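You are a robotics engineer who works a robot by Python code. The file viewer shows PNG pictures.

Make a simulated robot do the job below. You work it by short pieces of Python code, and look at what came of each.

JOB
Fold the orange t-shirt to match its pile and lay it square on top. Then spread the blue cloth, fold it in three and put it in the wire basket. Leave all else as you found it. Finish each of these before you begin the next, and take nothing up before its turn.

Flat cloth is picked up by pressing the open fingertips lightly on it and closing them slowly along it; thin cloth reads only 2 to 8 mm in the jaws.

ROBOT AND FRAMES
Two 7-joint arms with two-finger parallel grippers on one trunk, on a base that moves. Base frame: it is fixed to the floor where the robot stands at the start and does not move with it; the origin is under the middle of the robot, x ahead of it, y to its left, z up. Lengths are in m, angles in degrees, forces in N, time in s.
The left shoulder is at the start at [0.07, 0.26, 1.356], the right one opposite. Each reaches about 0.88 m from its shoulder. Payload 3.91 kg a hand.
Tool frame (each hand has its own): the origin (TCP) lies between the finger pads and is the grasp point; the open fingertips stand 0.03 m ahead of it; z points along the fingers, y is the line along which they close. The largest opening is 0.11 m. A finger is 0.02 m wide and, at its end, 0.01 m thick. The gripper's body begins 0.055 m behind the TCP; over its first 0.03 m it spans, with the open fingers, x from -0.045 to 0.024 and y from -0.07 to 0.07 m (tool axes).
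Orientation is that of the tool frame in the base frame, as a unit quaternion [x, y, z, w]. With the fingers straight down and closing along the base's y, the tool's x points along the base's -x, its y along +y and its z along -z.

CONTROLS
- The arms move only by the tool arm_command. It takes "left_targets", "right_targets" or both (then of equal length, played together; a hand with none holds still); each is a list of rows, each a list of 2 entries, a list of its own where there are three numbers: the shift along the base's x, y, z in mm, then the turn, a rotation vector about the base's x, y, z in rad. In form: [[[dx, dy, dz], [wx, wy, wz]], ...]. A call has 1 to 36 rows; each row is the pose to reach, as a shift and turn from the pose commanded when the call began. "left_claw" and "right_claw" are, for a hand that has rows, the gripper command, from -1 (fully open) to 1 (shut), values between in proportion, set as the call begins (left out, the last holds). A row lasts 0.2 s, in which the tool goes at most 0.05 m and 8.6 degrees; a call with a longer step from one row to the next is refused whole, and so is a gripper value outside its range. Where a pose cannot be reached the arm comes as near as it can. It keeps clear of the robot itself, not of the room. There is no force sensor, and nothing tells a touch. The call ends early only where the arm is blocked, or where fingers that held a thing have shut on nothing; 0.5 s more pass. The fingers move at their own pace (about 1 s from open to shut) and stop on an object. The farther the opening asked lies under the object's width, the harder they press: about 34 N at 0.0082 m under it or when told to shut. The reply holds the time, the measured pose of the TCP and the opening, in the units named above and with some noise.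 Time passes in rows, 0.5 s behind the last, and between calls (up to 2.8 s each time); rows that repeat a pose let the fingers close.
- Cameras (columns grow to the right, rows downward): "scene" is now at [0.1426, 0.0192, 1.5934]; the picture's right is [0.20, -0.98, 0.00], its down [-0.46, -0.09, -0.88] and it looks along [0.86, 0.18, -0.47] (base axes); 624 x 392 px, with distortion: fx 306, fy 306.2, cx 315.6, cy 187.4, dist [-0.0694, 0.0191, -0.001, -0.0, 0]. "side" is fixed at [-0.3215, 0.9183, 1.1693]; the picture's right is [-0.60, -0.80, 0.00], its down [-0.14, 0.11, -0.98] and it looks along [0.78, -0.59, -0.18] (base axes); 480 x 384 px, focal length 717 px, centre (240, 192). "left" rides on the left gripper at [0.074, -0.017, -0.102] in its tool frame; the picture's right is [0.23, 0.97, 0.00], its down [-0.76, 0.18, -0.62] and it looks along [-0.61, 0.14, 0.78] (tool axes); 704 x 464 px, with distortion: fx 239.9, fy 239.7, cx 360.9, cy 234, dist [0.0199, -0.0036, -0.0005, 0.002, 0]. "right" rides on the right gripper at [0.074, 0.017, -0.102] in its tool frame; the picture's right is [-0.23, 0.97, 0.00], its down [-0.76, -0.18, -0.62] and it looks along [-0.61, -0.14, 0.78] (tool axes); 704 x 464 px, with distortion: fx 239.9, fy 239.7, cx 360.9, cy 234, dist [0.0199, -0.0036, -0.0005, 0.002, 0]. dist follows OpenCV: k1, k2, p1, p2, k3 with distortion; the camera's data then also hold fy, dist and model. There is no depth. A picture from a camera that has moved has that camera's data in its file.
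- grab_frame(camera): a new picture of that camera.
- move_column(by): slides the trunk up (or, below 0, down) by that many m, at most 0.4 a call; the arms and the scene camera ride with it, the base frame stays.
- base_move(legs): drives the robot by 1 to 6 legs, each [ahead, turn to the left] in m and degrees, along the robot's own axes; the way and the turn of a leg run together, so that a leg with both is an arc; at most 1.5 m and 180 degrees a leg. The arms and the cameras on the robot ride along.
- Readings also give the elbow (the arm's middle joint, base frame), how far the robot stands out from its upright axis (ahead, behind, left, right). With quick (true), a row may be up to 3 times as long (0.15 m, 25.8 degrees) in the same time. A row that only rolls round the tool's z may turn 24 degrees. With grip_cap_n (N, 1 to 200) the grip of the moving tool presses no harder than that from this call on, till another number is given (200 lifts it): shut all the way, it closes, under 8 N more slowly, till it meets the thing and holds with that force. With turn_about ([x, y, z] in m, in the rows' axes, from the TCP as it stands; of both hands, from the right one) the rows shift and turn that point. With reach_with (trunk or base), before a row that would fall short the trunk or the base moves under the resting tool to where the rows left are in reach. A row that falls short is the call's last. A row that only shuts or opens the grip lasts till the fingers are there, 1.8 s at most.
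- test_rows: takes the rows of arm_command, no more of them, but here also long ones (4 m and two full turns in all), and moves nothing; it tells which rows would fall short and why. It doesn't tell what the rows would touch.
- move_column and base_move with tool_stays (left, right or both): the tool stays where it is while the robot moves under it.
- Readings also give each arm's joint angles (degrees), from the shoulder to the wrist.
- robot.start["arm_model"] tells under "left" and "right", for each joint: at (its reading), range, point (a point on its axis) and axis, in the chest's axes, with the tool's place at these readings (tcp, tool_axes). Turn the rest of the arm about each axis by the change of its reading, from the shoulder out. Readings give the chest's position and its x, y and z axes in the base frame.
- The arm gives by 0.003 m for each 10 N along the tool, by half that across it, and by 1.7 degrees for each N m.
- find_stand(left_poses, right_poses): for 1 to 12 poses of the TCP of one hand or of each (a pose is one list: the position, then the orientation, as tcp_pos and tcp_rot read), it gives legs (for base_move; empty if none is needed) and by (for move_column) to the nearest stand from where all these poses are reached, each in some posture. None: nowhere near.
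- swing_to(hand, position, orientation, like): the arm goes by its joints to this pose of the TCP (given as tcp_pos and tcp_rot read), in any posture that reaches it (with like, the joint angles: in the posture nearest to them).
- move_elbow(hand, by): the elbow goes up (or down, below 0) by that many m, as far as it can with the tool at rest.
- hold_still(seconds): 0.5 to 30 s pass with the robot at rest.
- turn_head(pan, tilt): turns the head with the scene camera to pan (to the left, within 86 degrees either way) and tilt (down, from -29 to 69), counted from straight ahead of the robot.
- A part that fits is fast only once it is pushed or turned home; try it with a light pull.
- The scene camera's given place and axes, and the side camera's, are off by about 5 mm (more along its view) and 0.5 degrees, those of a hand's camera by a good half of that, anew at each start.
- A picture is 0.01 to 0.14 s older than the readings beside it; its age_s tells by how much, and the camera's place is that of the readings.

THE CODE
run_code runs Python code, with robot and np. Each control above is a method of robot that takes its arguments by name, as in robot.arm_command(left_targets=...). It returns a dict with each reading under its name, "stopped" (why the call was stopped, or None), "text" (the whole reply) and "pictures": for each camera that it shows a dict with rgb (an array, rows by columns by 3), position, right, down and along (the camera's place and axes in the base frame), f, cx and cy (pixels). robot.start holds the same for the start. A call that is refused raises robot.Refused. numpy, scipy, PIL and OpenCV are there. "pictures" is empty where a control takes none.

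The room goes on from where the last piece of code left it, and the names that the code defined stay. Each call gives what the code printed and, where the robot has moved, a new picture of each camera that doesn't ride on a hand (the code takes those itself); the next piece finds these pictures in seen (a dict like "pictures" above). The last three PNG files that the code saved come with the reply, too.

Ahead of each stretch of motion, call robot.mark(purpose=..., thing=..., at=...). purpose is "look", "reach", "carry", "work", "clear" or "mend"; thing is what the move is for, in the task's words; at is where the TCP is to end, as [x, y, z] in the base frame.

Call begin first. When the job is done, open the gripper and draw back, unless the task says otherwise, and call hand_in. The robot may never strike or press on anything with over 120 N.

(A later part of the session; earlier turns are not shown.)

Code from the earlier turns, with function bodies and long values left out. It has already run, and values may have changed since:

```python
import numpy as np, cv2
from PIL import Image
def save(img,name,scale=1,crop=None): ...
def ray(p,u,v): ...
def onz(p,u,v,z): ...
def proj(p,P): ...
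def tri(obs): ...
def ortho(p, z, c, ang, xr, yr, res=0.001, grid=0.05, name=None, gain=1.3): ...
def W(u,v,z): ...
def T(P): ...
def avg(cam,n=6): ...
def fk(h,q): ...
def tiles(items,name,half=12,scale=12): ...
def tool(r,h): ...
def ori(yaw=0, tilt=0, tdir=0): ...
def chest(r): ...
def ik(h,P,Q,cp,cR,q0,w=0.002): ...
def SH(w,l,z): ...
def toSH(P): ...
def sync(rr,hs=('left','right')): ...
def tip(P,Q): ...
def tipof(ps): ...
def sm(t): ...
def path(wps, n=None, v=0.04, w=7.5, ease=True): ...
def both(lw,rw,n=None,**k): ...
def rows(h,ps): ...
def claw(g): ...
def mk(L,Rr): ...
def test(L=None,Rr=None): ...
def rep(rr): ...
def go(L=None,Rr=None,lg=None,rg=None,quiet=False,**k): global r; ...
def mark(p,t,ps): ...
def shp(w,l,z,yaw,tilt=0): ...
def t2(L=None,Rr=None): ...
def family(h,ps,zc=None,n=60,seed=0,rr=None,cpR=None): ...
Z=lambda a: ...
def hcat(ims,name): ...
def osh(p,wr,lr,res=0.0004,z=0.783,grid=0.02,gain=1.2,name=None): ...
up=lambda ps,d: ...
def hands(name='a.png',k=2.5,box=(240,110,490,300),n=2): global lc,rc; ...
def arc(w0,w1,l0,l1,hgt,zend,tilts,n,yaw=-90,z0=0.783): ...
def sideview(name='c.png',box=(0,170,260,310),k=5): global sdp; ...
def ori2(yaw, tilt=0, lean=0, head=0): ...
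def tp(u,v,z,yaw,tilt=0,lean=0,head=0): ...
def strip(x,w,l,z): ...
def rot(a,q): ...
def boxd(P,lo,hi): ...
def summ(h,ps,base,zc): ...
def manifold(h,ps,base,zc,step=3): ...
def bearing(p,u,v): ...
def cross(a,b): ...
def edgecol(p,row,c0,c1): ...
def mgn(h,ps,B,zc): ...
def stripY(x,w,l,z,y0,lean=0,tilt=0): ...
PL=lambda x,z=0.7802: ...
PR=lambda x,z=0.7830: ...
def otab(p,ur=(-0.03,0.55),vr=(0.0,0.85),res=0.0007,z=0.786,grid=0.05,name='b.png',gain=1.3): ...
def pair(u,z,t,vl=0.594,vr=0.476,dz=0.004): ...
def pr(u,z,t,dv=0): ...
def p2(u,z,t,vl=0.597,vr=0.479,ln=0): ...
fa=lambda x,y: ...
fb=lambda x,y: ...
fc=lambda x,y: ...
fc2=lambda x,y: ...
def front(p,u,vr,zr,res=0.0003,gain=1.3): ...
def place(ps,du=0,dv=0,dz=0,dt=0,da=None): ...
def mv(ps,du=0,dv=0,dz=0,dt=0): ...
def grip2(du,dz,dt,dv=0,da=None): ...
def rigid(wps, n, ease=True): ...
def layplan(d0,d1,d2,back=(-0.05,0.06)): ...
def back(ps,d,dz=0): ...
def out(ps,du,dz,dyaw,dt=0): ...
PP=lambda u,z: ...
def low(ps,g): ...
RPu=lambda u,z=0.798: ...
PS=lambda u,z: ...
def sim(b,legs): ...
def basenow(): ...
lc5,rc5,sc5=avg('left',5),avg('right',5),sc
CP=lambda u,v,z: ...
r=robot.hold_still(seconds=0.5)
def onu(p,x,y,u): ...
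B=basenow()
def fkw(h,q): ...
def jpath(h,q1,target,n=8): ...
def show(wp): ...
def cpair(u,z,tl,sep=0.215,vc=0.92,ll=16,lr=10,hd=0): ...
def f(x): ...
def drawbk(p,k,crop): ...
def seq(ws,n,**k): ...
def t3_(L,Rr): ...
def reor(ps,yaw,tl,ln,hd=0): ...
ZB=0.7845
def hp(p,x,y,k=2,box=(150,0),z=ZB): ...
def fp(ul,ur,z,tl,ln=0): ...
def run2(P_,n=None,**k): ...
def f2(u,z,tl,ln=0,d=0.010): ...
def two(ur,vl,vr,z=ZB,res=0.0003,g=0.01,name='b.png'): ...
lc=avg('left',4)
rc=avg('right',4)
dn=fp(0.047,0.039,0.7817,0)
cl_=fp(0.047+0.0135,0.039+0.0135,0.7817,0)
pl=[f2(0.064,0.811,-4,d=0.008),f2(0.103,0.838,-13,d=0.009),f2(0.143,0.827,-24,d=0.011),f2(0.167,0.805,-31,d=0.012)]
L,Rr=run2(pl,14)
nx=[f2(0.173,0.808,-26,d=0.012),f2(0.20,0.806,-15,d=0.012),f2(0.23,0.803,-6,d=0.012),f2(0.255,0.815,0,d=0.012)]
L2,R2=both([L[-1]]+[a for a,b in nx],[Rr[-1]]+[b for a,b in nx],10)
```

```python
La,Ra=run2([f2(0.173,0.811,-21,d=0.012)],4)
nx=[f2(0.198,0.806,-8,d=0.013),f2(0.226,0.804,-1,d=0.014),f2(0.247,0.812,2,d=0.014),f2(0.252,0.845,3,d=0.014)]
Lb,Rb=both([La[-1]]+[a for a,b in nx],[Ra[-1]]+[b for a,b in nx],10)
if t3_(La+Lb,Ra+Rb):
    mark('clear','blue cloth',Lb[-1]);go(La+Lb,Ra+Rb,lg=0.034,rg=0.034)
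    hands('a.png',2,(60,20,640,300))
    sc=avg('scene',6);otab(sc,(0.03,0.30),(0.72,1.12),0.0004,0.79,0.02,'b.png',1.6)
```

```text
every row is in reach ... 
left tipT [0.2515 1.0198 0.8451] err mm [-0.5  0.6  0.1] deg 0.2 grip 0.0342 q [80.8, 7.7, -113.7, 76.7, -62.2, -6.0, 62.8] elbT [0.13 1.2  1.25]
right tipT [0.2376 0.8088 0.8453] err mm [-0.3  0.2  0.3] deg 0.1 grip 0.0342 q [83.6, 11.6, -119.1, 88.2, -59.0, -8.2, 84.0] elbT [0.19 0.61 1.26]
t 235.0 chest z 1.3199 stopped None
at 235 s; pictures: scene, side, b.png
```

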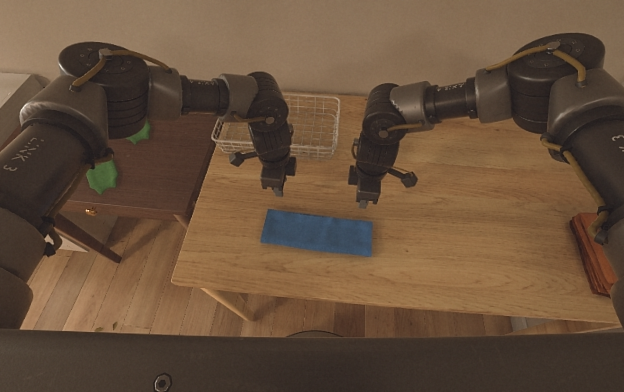

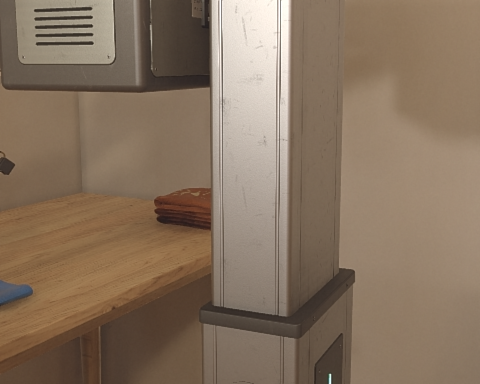

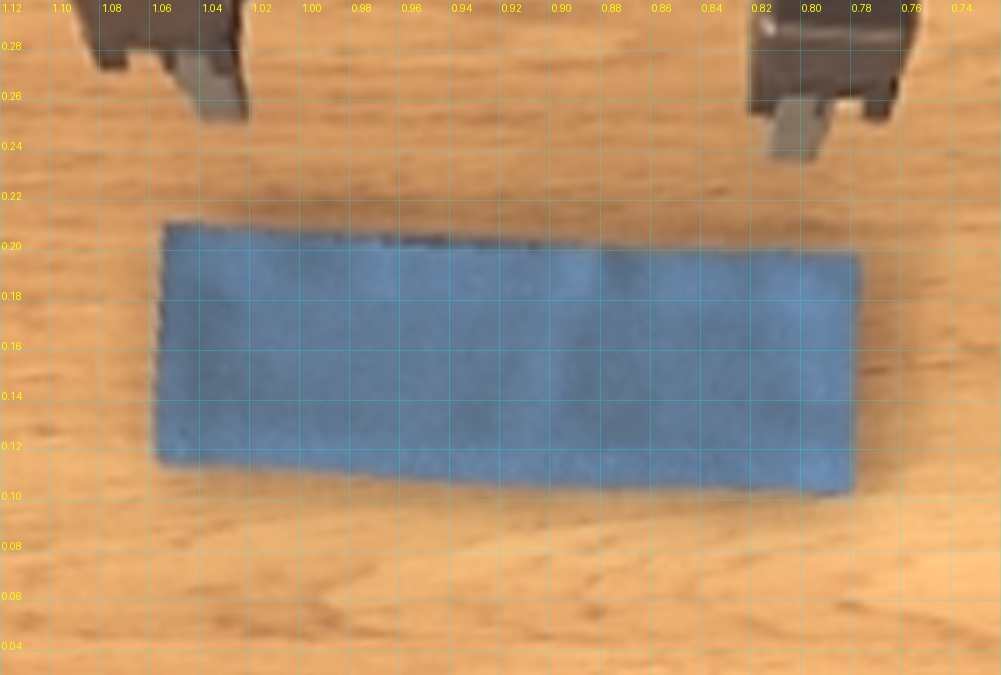

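```python
lc=avg('left',4);rc=avg('right',4)
hcat([Image.fromarray(np.clip(lc['rgb']*1.2,0,255).astype(np.uint8)),Image.fromarray(np.clip(rc['rgb']*1.4,0,255).astype(np.uint8))],'a.png')
a=Image.fromarray(np.clip(lc['rgb']*1.3,0,255).astype(np.uint8)).crop((120,60,320,240)).resize((700,630),Image.LANCZOS)
b=Image.fromarray(np.clip(rc['rgb']*1.6,0,255).astype(np.uint8)).crop((400,60,600,240)).resize((700,630),Image.LANCZOS)
hcat([a,b],'b.png')
```

```text
at 235 s; pictures: a.png, b.png
```

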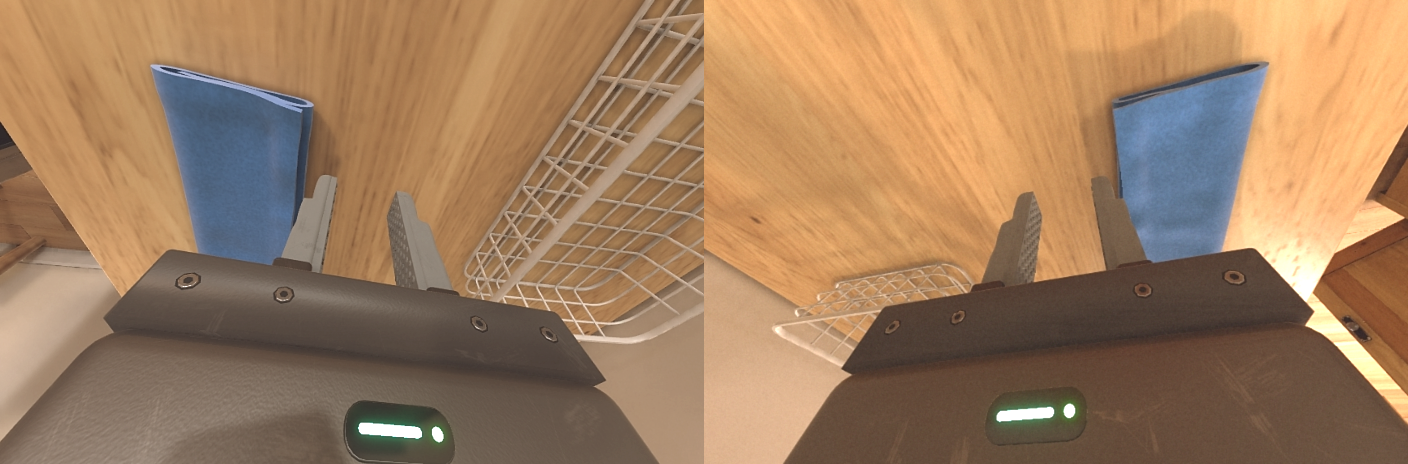

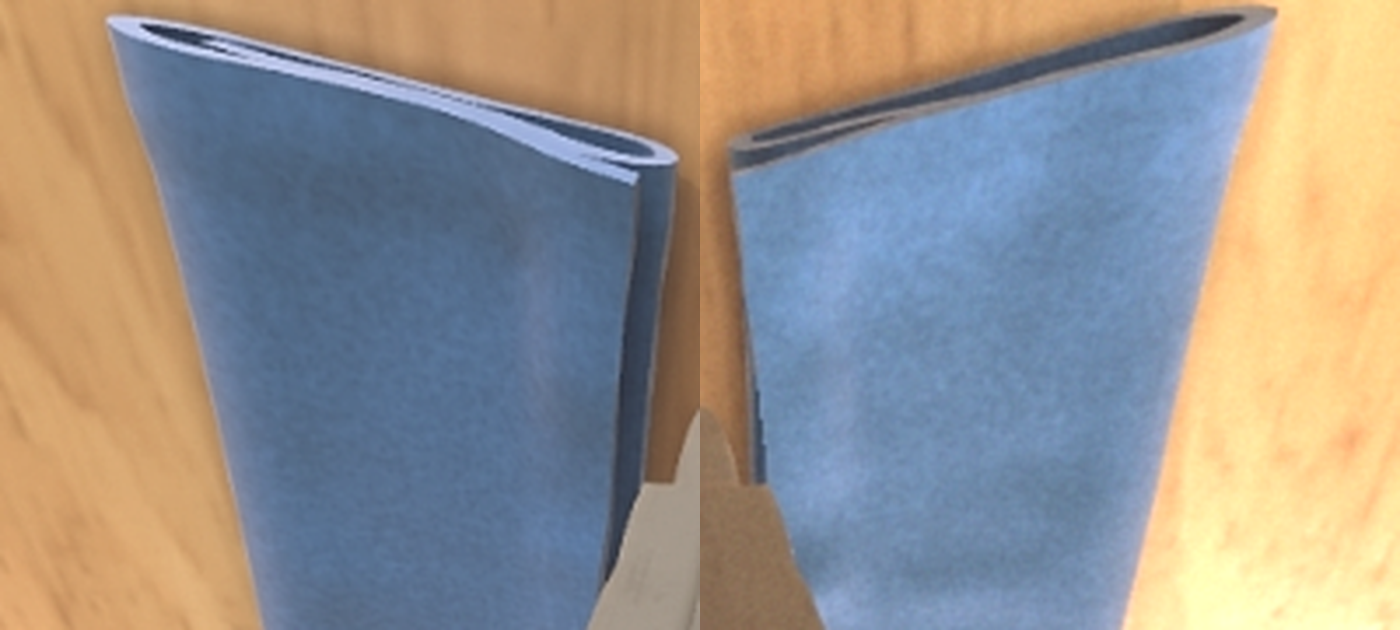

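```python
def plane(p,a,b):
    o,d1=ray(p,*a);_,d2=ray(p,*b);n=np.cross(d1,d2);return o,n/np.linalg.norm(n)
o_,n_=plane(lc,(505,280),(690,90))
for px in ((225,141.8),(320,147.6)):
    o2,d=ray(sc5,*px);print('near rim',T(o2+d*((o_-o2)@n_/(d@n_))).round(3))
for px in ((470,262),(640,8)): print('near bottom',T(onz(lc,*px,0.783)).round(3))
otab(sc5,(0.33,0.68),(0.85,1.30),0.0005,0.784,0.02,'b.png',1.3)
def bp(u,vc,z,sep,tl=0,ln=0,hd=0):
    d=Z(hd).apply([0,sep/2,0]);return tp(u+d[0],vc+d[1],z,-180,tl,ln,hd),tp(u-d[0],vc-d[1],z,180,tl,-ln,hd)
for Bc in ((-0.28,0.881,13),(-0.2,0.895,12),(-0.17,0.90,14),(-0.15,0.905,14)):
  for zc_ in (1.32,1.24,1.16):
    print(Bc,zc_,[(mgn('left',a,Bc,zc_)[:2],mgn('right',b,Bc,zc_)[:2]) for a,b in (bp(0.485,1.068,0.79,0.185,0),bp(0.485,1.068,0.79,0.185,10),bp(0.485,1.068,0.92,0.18,10,8))])
print(r['stands out'],r['trunk travel left (down, up)'])
```

```text
near rim [0.349 1.181 0.888]
near rim [0.381 0.929 0.852]
near bottom [0.406 0.917 0.783]
near bottom [0.402 1.14  0.783]
(-0.28, 0.881, 13) 1.32 [((-1, -1), (-1, -1)), ((-1, -1), (-1, -1)), ((-1, -1), (-1, -1))]
(-0.28, 0.881, 13) 1.24 [((-1, -1), (-1, -1)), ((-1, -1), (-1, -1)), ((-1, -1), (13, -1))]
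(-0.28, 0.881, 13) 1.16 [((-1, -1), (-1, -1)), ((-1, -1), (-1, -1)), ((-1, -1), (13, -1))]
(-0.2, 0.895, 12) 1.32 [((-1, -1), (-1, -1)), ((-1, -1), (8, -1)), ((20, 18), (16, 22))]
(-0.2, 0.895, 12) 1.24 [((-1, -1), (9, -1)), ((18, -1), (15, 8)), ((18, 23), (9, 23))]
(-0.2, 0.895, 12) 1.16 [((8, -1), (11, -1)), ((19, 16), (13, 14)), ((11, 22), (1, 23))]
(-0.17, 0.9, 14) 1.32 [((-1, -1), (12, -1)), ((11, -1), (19, 12)), ((19, 23), (11, 28))]
(-0.17, 0.9, 14) 1.24 [((2, -1), (15, 10)), ((19, 15), (17, 20)), ((11, 26), (4, 25))]
(-0.17, 0.9, 14) 1.16 [((14, -1), (9, 16)), ((16, 20), (8, 22)), ((1, 24), (-1, 24))]
(-0.15, 0.905, 14) 1.32 [((-1, -1), (15, 0)), ((18, 9), (21, 20)), ((15, 28), (12, 29))]
(-0.15, 0.905, 14) 1.24 [((14, -1), (14, 17)), ((20, 22), (15, 22)), ((5, 26), (1, 25))]
(-0.15, 0.905, 14) 1.16 [((15, 8), (2, 20)), ((12, 24), (5, 23)), ((0, 25), (-1, 26))]
[0.6, 0.28, 0.36, 0.38] [-0.83, 0.11]
at 235 s; pictures: b.png
```

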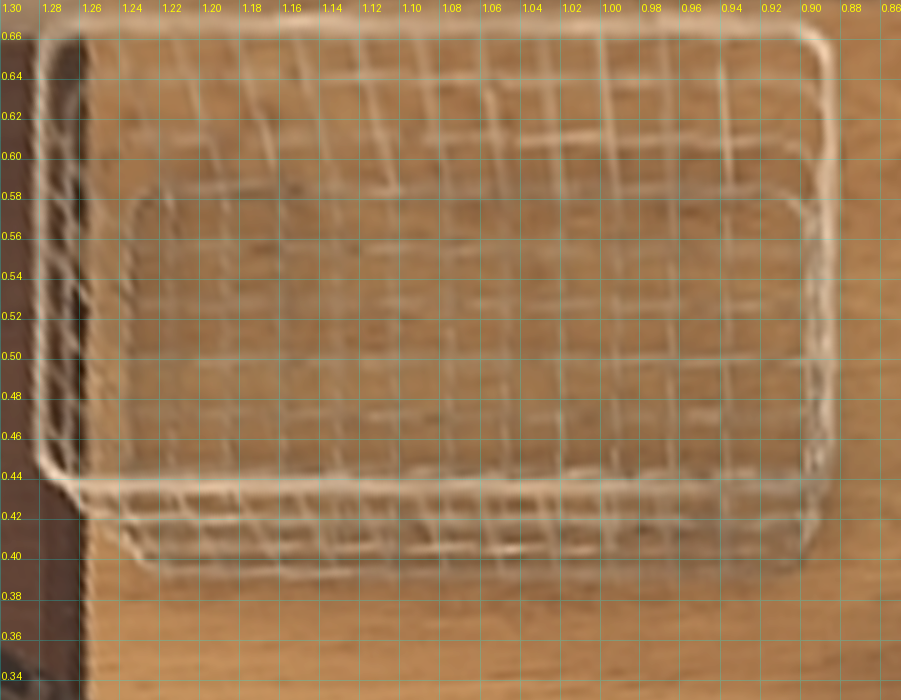

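```python
for legs in ([[0.125,6]],[[0.135,6]],[[0.135,9]]):
  Bc=sim(B,legs);print(Bc.round(3),'leg dist',np.hypot(Bc[0]-0.05,Bc[1]-1.21).round(3))
  for zc_ in (1.32,1.25):
    print('   ',zc_,[(tl,mgn('left',a,Bc,zc_)[:2],mgn('right',b,Bc,zc_)[:2]) for tl in (5,10,15) for a,b in [bp(0.485,1.068,0.797,0.2,tl)]])
print(T(onz(sc5,252,319.5,0)))
two((0.08,0.24),(0.97,1.09),(0.75,0.87),0.79,0.00022)
# strip ends
EL_=np.array([0.166,1.056]);ER_=np.array([0.153,0.778]);hd=-2.7
cs=(EL_+ER_)/2;Ls=np.linalg.norm(EL_-ER_);print(cs,Ls)
op=0.046;sep0=Ls-2*(0.009+op/2)
pre=bp(cs[0],cs[1],0.812,sep0,3,0,hd)
m_=[tp(0.215,1.024,0.85,-135,3,3,-2),tp(0.203,0.808,0.85,135,3,-3,-2)]
L,Rr=run2([m_,pre]);print(len(L));t3_(L,Rr)
```

```text
[-0.156  0.899 11.5  ] leg dist 0.373
    1.32 [(5, (18, -1), (15, 6)), (10, (23, 18), (17, 14)), (15, (28, 27), (21, 19))]
    1.25 [(5, (21, 19), (15, 15)), (10, (22, 26), (16, 18)), (15, (23, 31), (17, 21))]
[-0.147  0.901 11.5  ] leg dist 0.366
    1.32 [(5, (20, 4), (16, 10)), (10, (24, 22), (19, 17)), (15, (28, 29), (22, 21))]
    1.25 [(5, (21, 22), (14, 17)), (10, (21, 28), (15, 20)), (15, (23, 30), (17, 21))]
[-0.147  0.904 14.5  ] leg dist 0.364
    1.32 [(5, (14, -1), (20, 19)), (10, (19, 12), (22, 22)), (15, (24, 23), (25, 24))]
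    1.25 [(5, (18, 13), (14, 22)), (10, (20, 22), (15, 24)), (15, (22, 27), (18, 25))]
[0.03218917 1.20608135 0.        ]
[0.1595 0.917 ] 0.2783037908473401
14
   every row is in reach ...
at 235 s; pictures: scene, side, b.png
```

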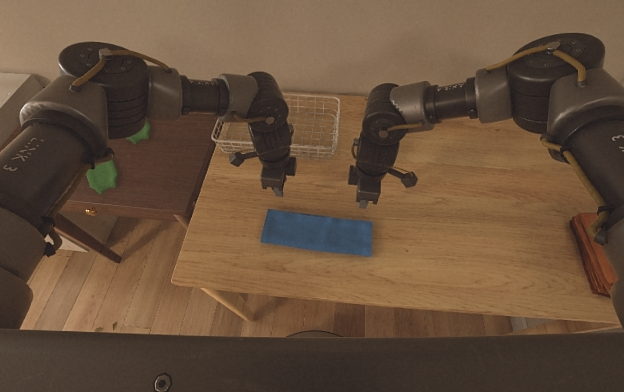

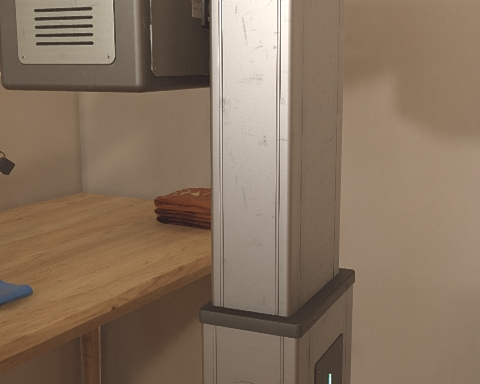

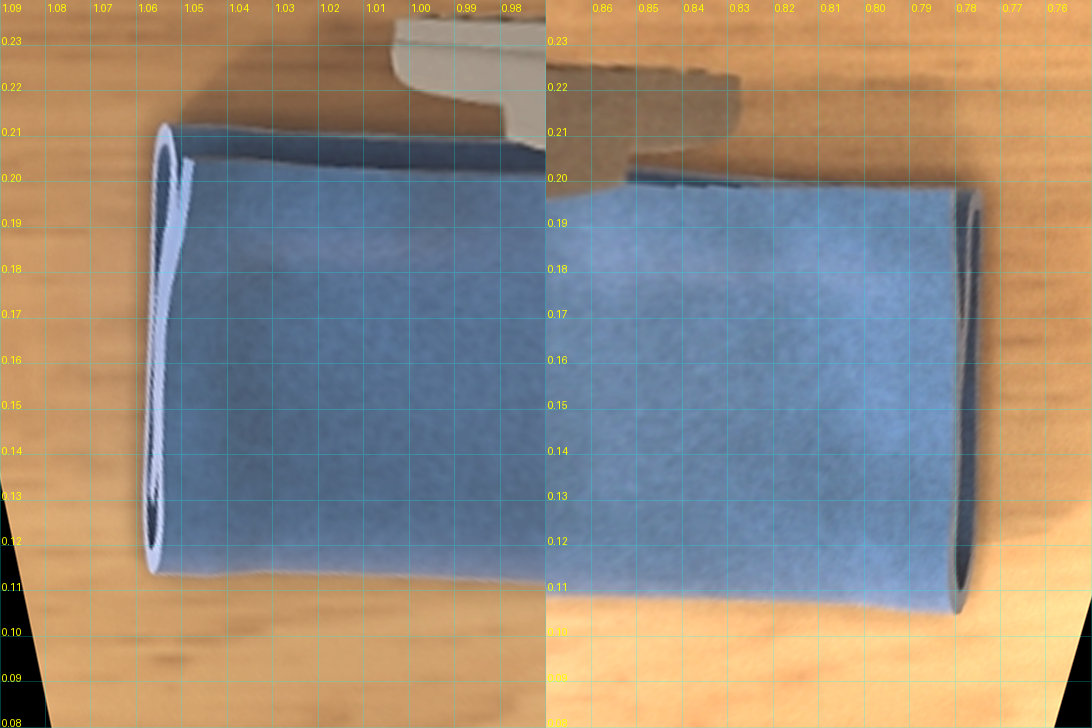

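```python
cs=np.array([0.1575,0.9175]);hd=-2.3;Ls=0.277;op=0.046;sep0=Ls-2*(0.012+op/2)
pre=bp(cs[0],cs[1],0.808,sep0,2,0,hd);dn=bp(cs[0],cs[1],0.788,sep0,2,0,hd)
L,Rr=run2([m_,pre]);L2,R2=both([pre[0],dn[0]],[pre[1],dn[1]],3)
if t3_(L+L2,Rr+R2):
    mark('reach','both ends of the folded blue cloth',dn[0]);go(L+L2,Rr+R2,lg=op,rg=op)
    hands('a.png',2,(190,60,540,300))
```

```text
every row is in reach ... 
left tipT [0.1613 1.0211 0.79  ] err mm [-0.3  0.2  2. ] deg 0.2 grip 0.0461 q [78.8, 7.9, -125.5, 91.0, -52.5, -13.5, -15.1] elbT [0.13 1.21 1.23]
right tipT [0.1527 0.814  0.79  ] err mm [-0.7 -0.1  2. ] deg 0.1 grip 0.0461 q [78.4, 8.6, -126.1, 96.6, -53.7, -17.4, 4.4] elbT [0.18 0.63 1.23]
t 238.7 chest z 1.3196 stopped None
at 239 s; pictures: scene, side, a.png
```

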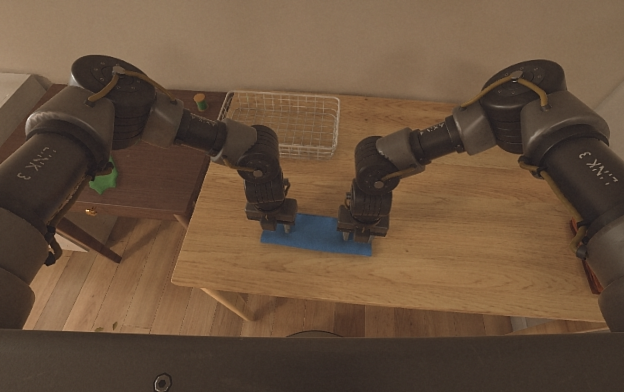

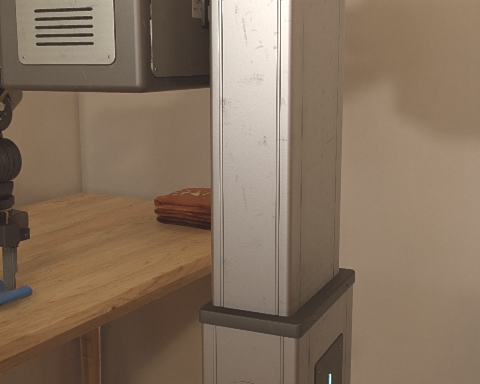

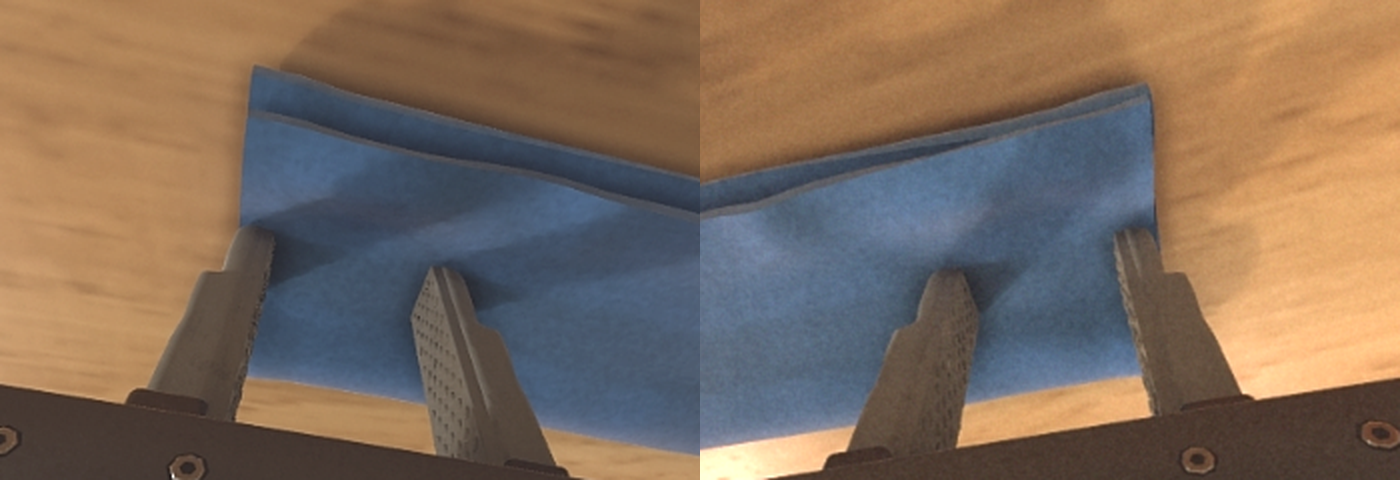

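```python
cl_=bp(cs[0],cs[1],0.7877,sep0-0.031,2,0,hd)
L,Rr=run2([cl_],6,ease=False);L=L+[L[-1]];Rr=Rr+[Rr[-1]]
if t3_(L,Rr):
    go(L,Rr,lg=0,rg=0,grip_cap_n=7.5)
    hands('a.png',2,(190,60,540,300))
    sd=avg('side',3);save(np.clip(sd['rgb']*1.4,0,255).astype(np.uint8),'s.png',6,(0,240,80,330))
```

```text
every row is in reach ... 
left tipT [0.1605 1.0052 0.7897] err mm [-0.6 -0.1  2. ] deg 0.3 grip 0.0235 q [78.3, 6.0, -124.9, 90.0, -53.3, -13.6, -14.0] elbT [0.13 1.19 1.23]
right tipT [0.1533 0.8292 0.7899] err mm [-0.8 -0.3  2.2] deg 0.2 grip 0.0223 q [78.1, 6.5, -125.4, 94.9, -54.4, -16.8, 4.9] elbT [0.18 0.64 1.22]
t 240.6 chest z 1.3194 stopped None
at 241 s; pictures: scene, side, a.png, s.png
```

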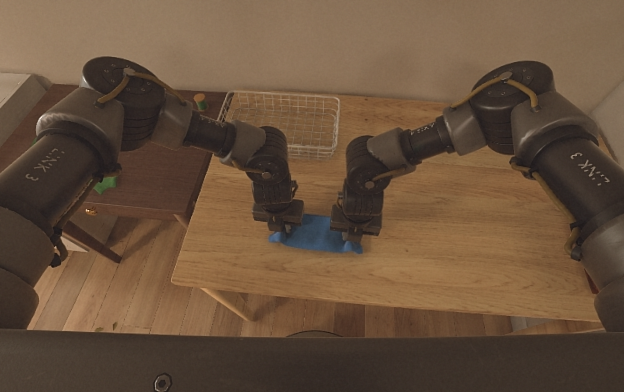

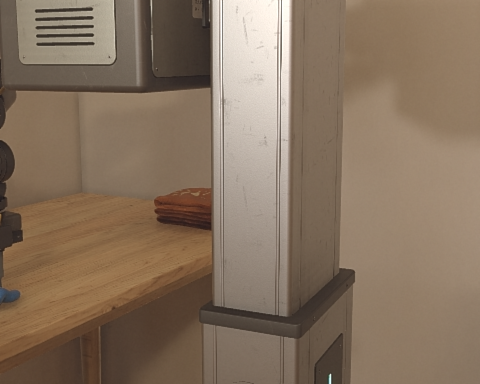

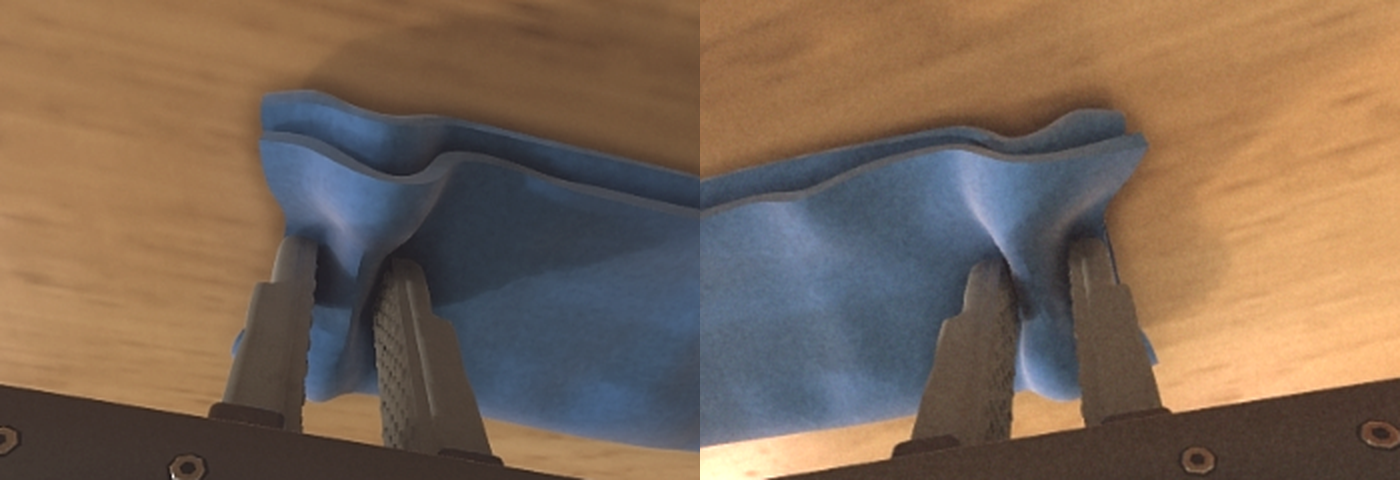

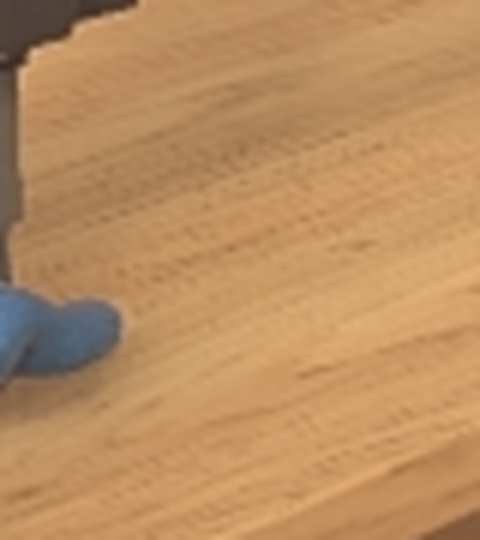

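```python
c2_=bp(cs[0],cs[1],0.788,sep0-0.035,2,0,hd)
L,Rr=run2([c2_],2,ease=False);L=L+[L[-1]];Rr=Rr+[Rr[-1]]
go(L,Rr,lg=0,rg=0,grip_cap_n=20)
hands('a.png',3,(240,80,490,280))
```

```text
left tipT [0.1608 1.0029 0.7906] err mm [-0.2 -0.4  2.6] deg 0.2 grip 0.0128 q [78.3, 5.8, -124.6, 89.9, -53.4, -13.5, -13.8] elbT [0.13 1.19 1.23]
right tipT [0.1528 0.8317 0.7906] err mm [-1.3  0.2  2.6] deg 0.3 grip 0.013 q [78.1, 6.1, -125.2, 94.6, -54.7, -16.6, 5.0] elbT [0.18 0.65 1.22]
t 242.1 chest z 1.3194 stopped None
at 242 s; pictures: scene, side, a.png
```

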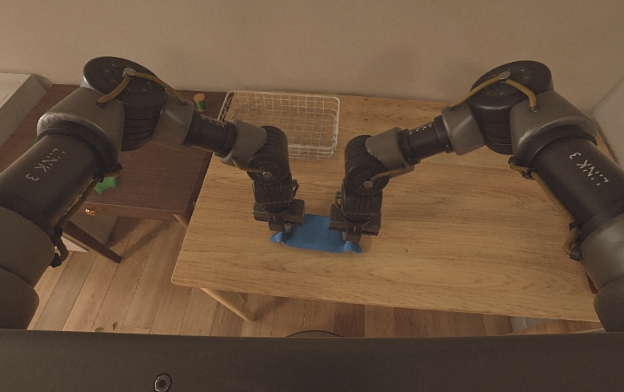

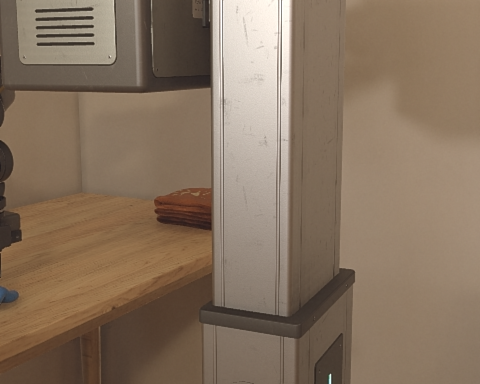

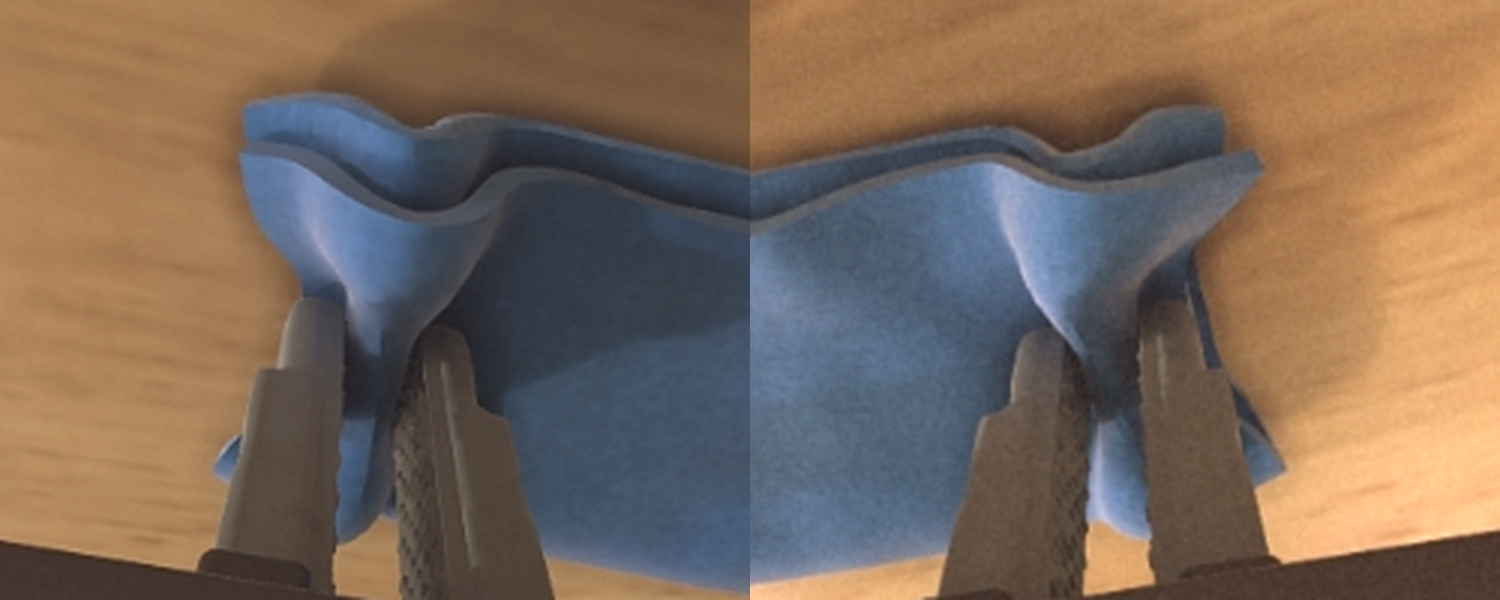

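```python
LF=bp(0.20,0.935,0.92,0.166,5,7,-3)
L,Rr=run2([bp(cs[0]+0.002,cs[1],0.82,0.168,2,3,hd),LF],10)
if t3_(L,Rr):
    mark('carry','folded blue cloth to the wire basket',LF[0]);go(L,Rr)
    hands('a.png',2,(150,20,560,300))
    sc=avg('scene',3);save(np.clip(sc['rgb']*1.6,0,255).astype(np.uint8),'s.png',6,(220,130,400,260))
```

```text
every row is in reach ... 
left tipT [0.204  1.0187 0.92  ] err mm [-0.3  0.8  0. ] deg 0.2 grip 0.0128 q [92.7, 15.8, -118.0, 102.3, -54.8, -6.1, -14.4] elbT [0.13 1.26 1.32]
right tipT [0.1948 0.8518 0.9207] err mm [-0.7 -0.1  0.7] deg 0.4 grip 0.0116 q [92.6, 11.9, -117.4, 106.5, -57.5, -10.8, 9.9] elbT [0.19 0.61 1.32]
t 244.5 chest z 1.3187 stopped None
at 245 s; pictures: scene, side, a.png, s.png
```

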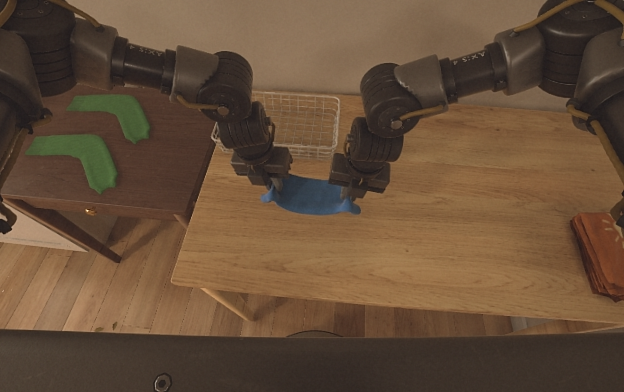

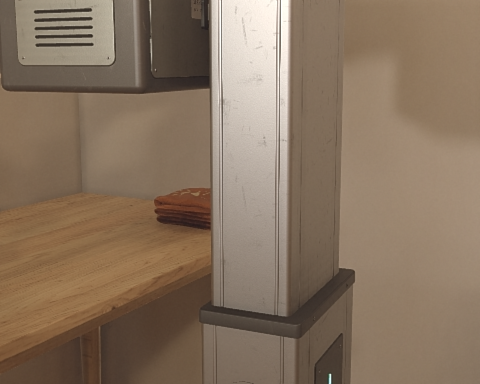

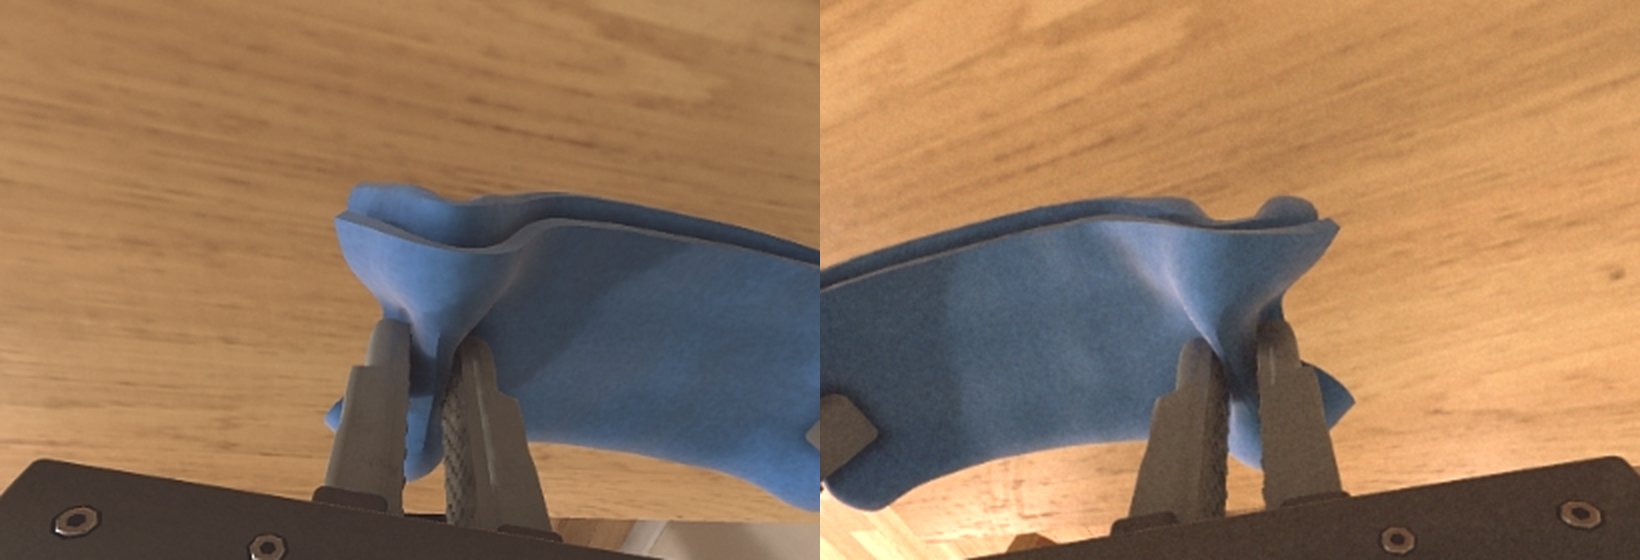

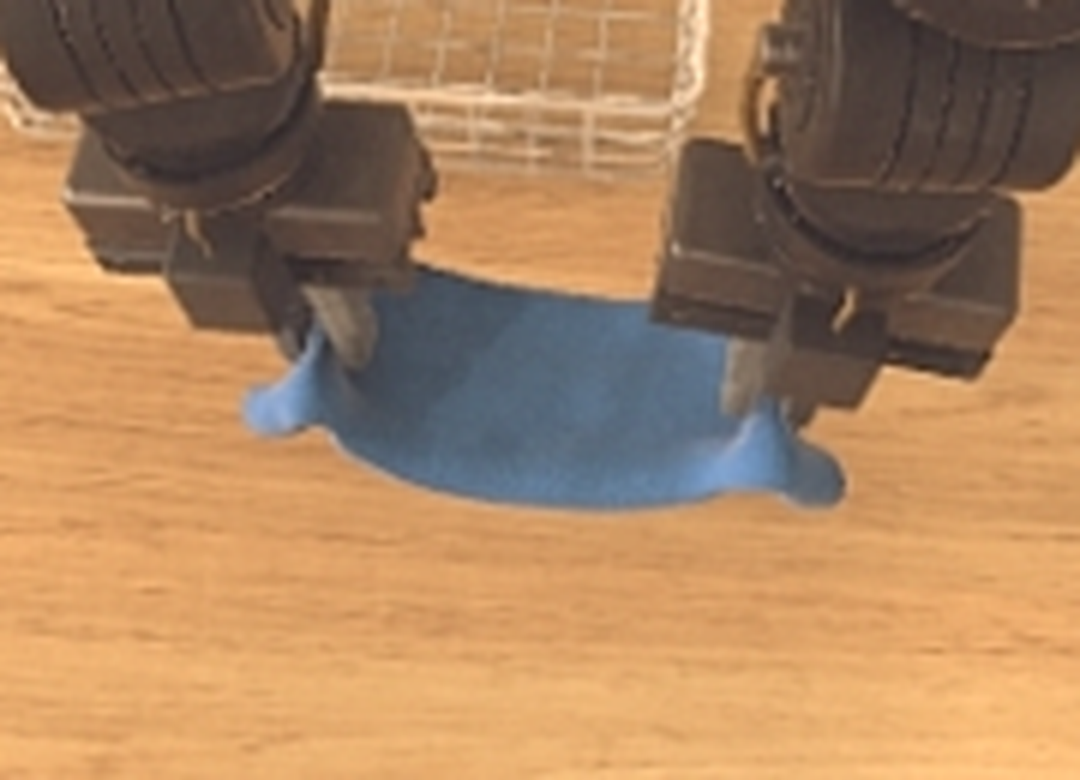

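```python
TG=bp(0.488,1.067,0.797,0.172,11,0,0)
mark('carry','folded blue cloth to the wire basket',TG[0])
r=robot.base_move(legs=[[0.135,7]]);sync(r);rep(r);B=basenow();print(B)
hands('a.png',1.15,(0,0,704,330))
sc=avg('scene',3)
OV=bp(0.488,1.067,0.905,0.166,10,6,0)
L,Rr=run2([OV,bp(0.488,1.067,0.83,0.168,11,3,0),TG]);print(len(L));t3_(L,Rr)
```

```text
left tipT [0.3193 1.1005 0.9194] err mm [0. 0. 0.] deg 0.0 grip 0.0128 q [92.8, 15.8, -118.0, 102.4, -54.8, -6.4, -14.1] elbT [0.21 1.33 1.32]
right tipT [0.3312 0.9349 0.9191] err mm [0. 0. 0.] deg 0.0 grip 0.0116 q [92.5, 11.8, -117.5, 106.5, -57.5, -11.0, 10.1] elbT [0.36 0.7  1.32]
t 246.3 chest z 1.3186 stopped None
[-0.14389646  0.90072836 12.6       ]
9
   every row is in reach ...
at 246 s; pictures: scene, side, a.png
```

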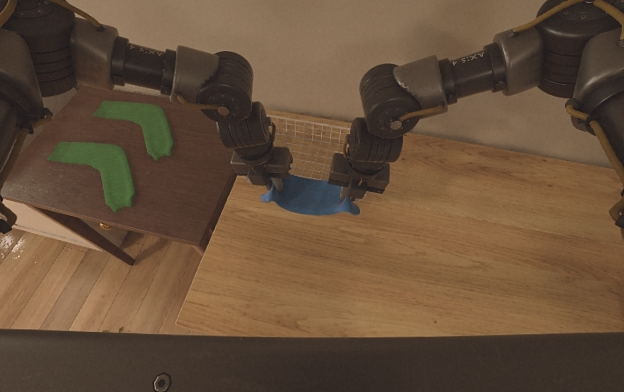

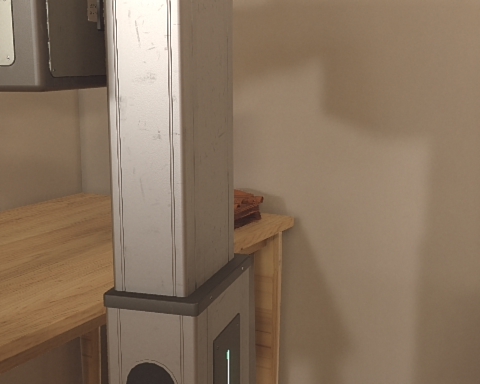

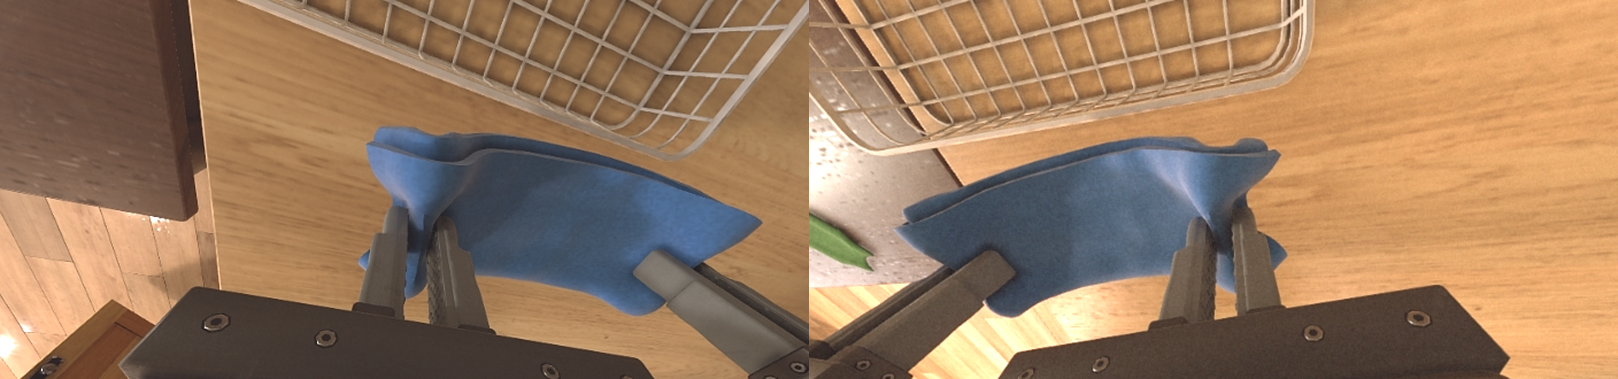

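```python
otab(lc,(0.3,0.55),(0.84,1.30),0.0006,0.848,0.02,'b.png');a=Image.open('b.png').copy()
otab(rc,(0.3,0.55),(0.84,1.30),0.0006,0.848,0.02,'b.png');b=Image.open('b.png').copy()
hcat([a,b],'b.png')
```

```text
at 246 s; pictures: b.png
```

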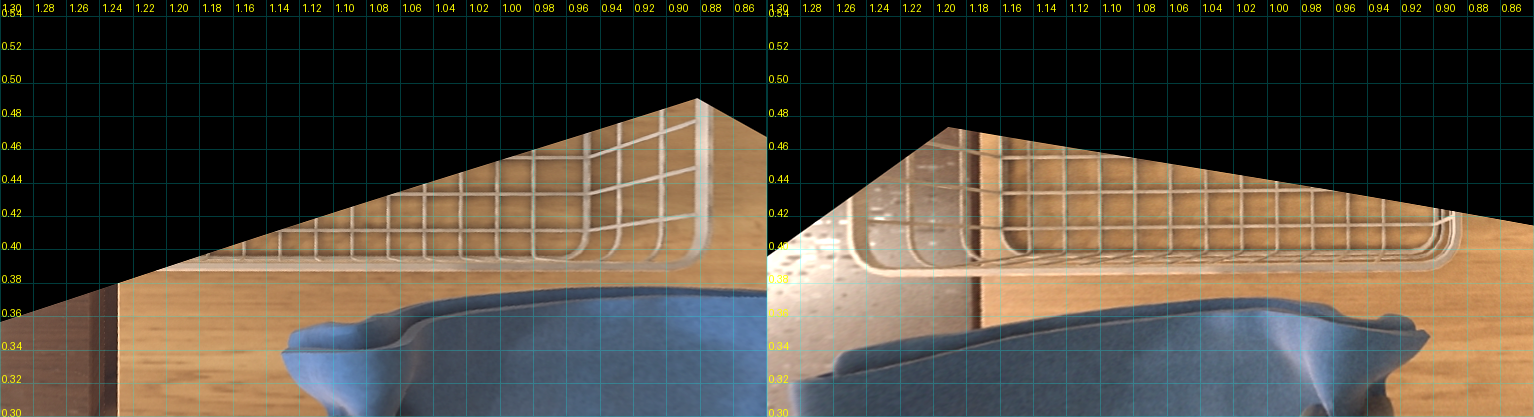

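```python
TG=bp(0.491,1.067,0.803,0.173,9,0,0)
L,Rr=run2([bp(0.43,1.05,0.918,0.166,8,7,1.5),bp(0.484,1.066,0.89,0.166,10,6,0),bp(0.491,1.067,0.835,0.168,10,3,0),TG],16)
if t3_(L,Rr):
    mark('carry','folded blue cloth to the wire basket',TG[0]);go(L,Rr)
    hands('a.png',1.5,(80,0,620,310))
    sc=avg('scene',3);save(np.clip(sc['rgb']*1.6,0,255).astype(np.uint8),'s.png',6,(210,90,400,220))
```

```text
every row is in reach ... 
left tipT [0.4893 1.1526 0.8035] err mm [-1.7 -0.7  0.5] deg 0.3 grip 0.0125 q [75.2, -6.6, -133.0, 30.2, -45.6, 19.4, -48.5] elbT [0.23 1.18 1.2 ]
right tipT [0.4897 0.9803 0.8035] err mm [-1.5 -0.3  0.5] deg 0.5 grip 0.0113 q [76.5, -9.5, -129.7, 39.8, -51.2, 9.0, -16.8] elbT [0.3  0.82 1.21]
t 249.9 chest z 1.3189 stopped None
at 250 s; pictures: scene, side, a.png, s.png
```

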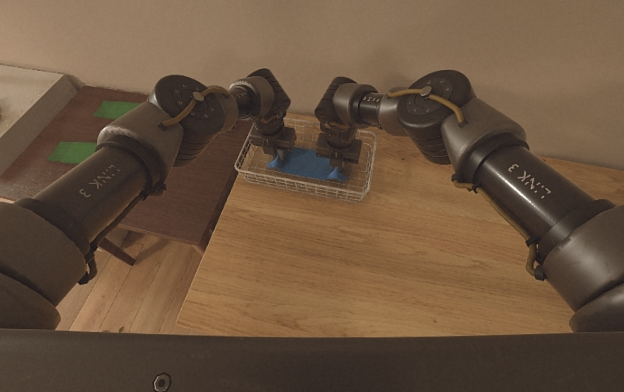

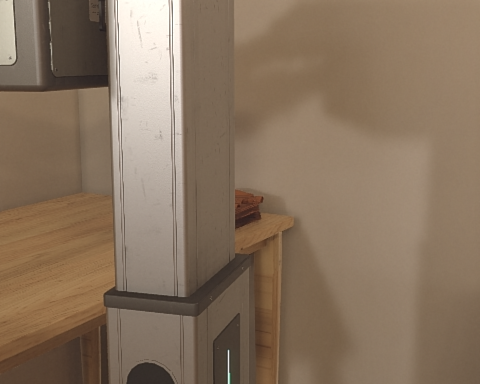

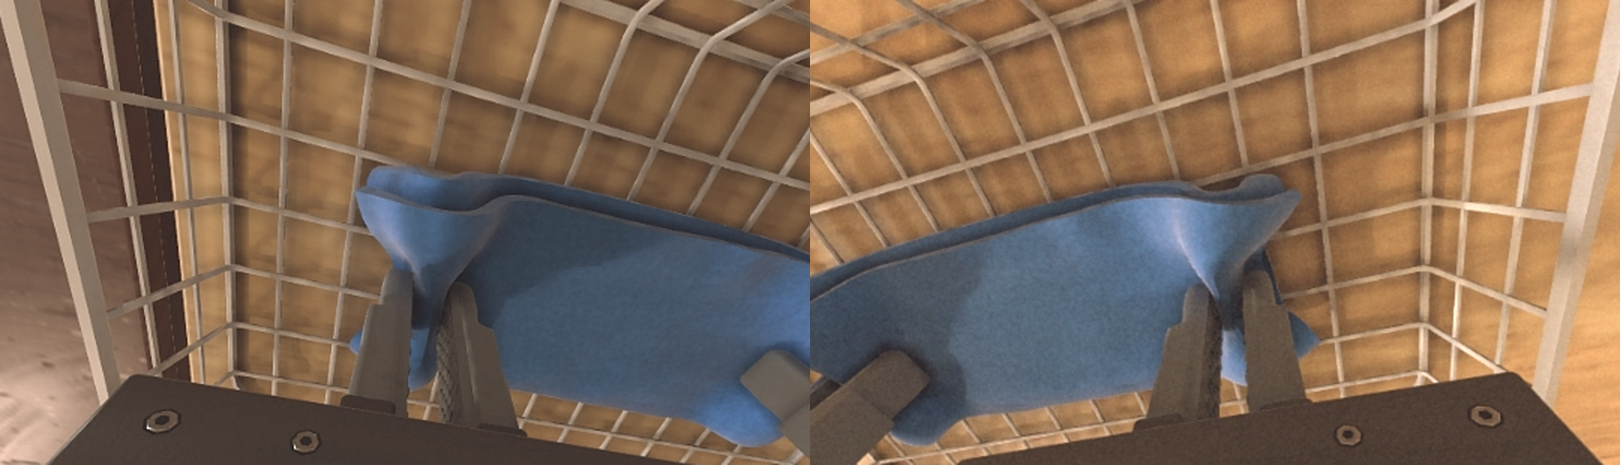

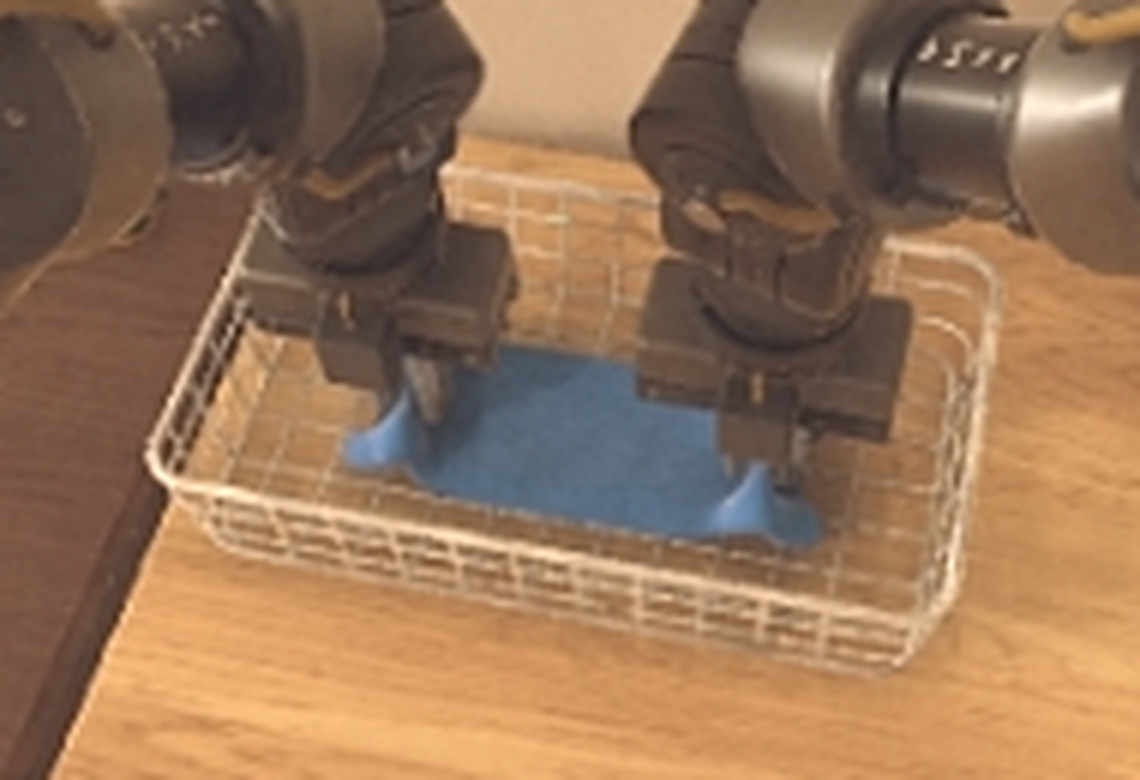

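```python
OP=bp(0.491,1.067,0.803,0.173+0.036,9,0,0)
L,Rr=run2([OP],3,ease=False);L=L+[L[-1]];Rr=Rr+[Rr[-1]]
if t3_(L,Rr):
    mark('clear','blue cloth in the wire basket',OP[0]);go(L,Rr,lg=0.05,rg=0.05)
    hands('a.png',1.5,(80,0,620,310))
    sc=avg('scene',3);save(np.clip(sc['rgb']*1.6,0,255).astype(np.uint8),'s.png',6,(210,90,400,220))
```

```text
every row is in reach ... 
left tipT [0.4901 1.1706 0.8037] err mm [-1.  -1.   0.7] deg 0.2 grip 0.0496 q [75.2, -5.5, -133.7, 29.7, -45.4, 20.2, -49.6] elbT [0.23 1.19 1.2 ]
right tipT [0.4893 0.9612 0.8036] err mm [-1.8 -1.4  0.6] deg 0.2 grip 0.0505 q [76.9, -5.6, -125.7, 44.4, -52.7, 5.1, -18.5] elbT [0.32 0.8  1.22]
t 251.1 chest z 1.3187 stopped None
at 251 s; pictures: scene, side, a.png, s.png
```

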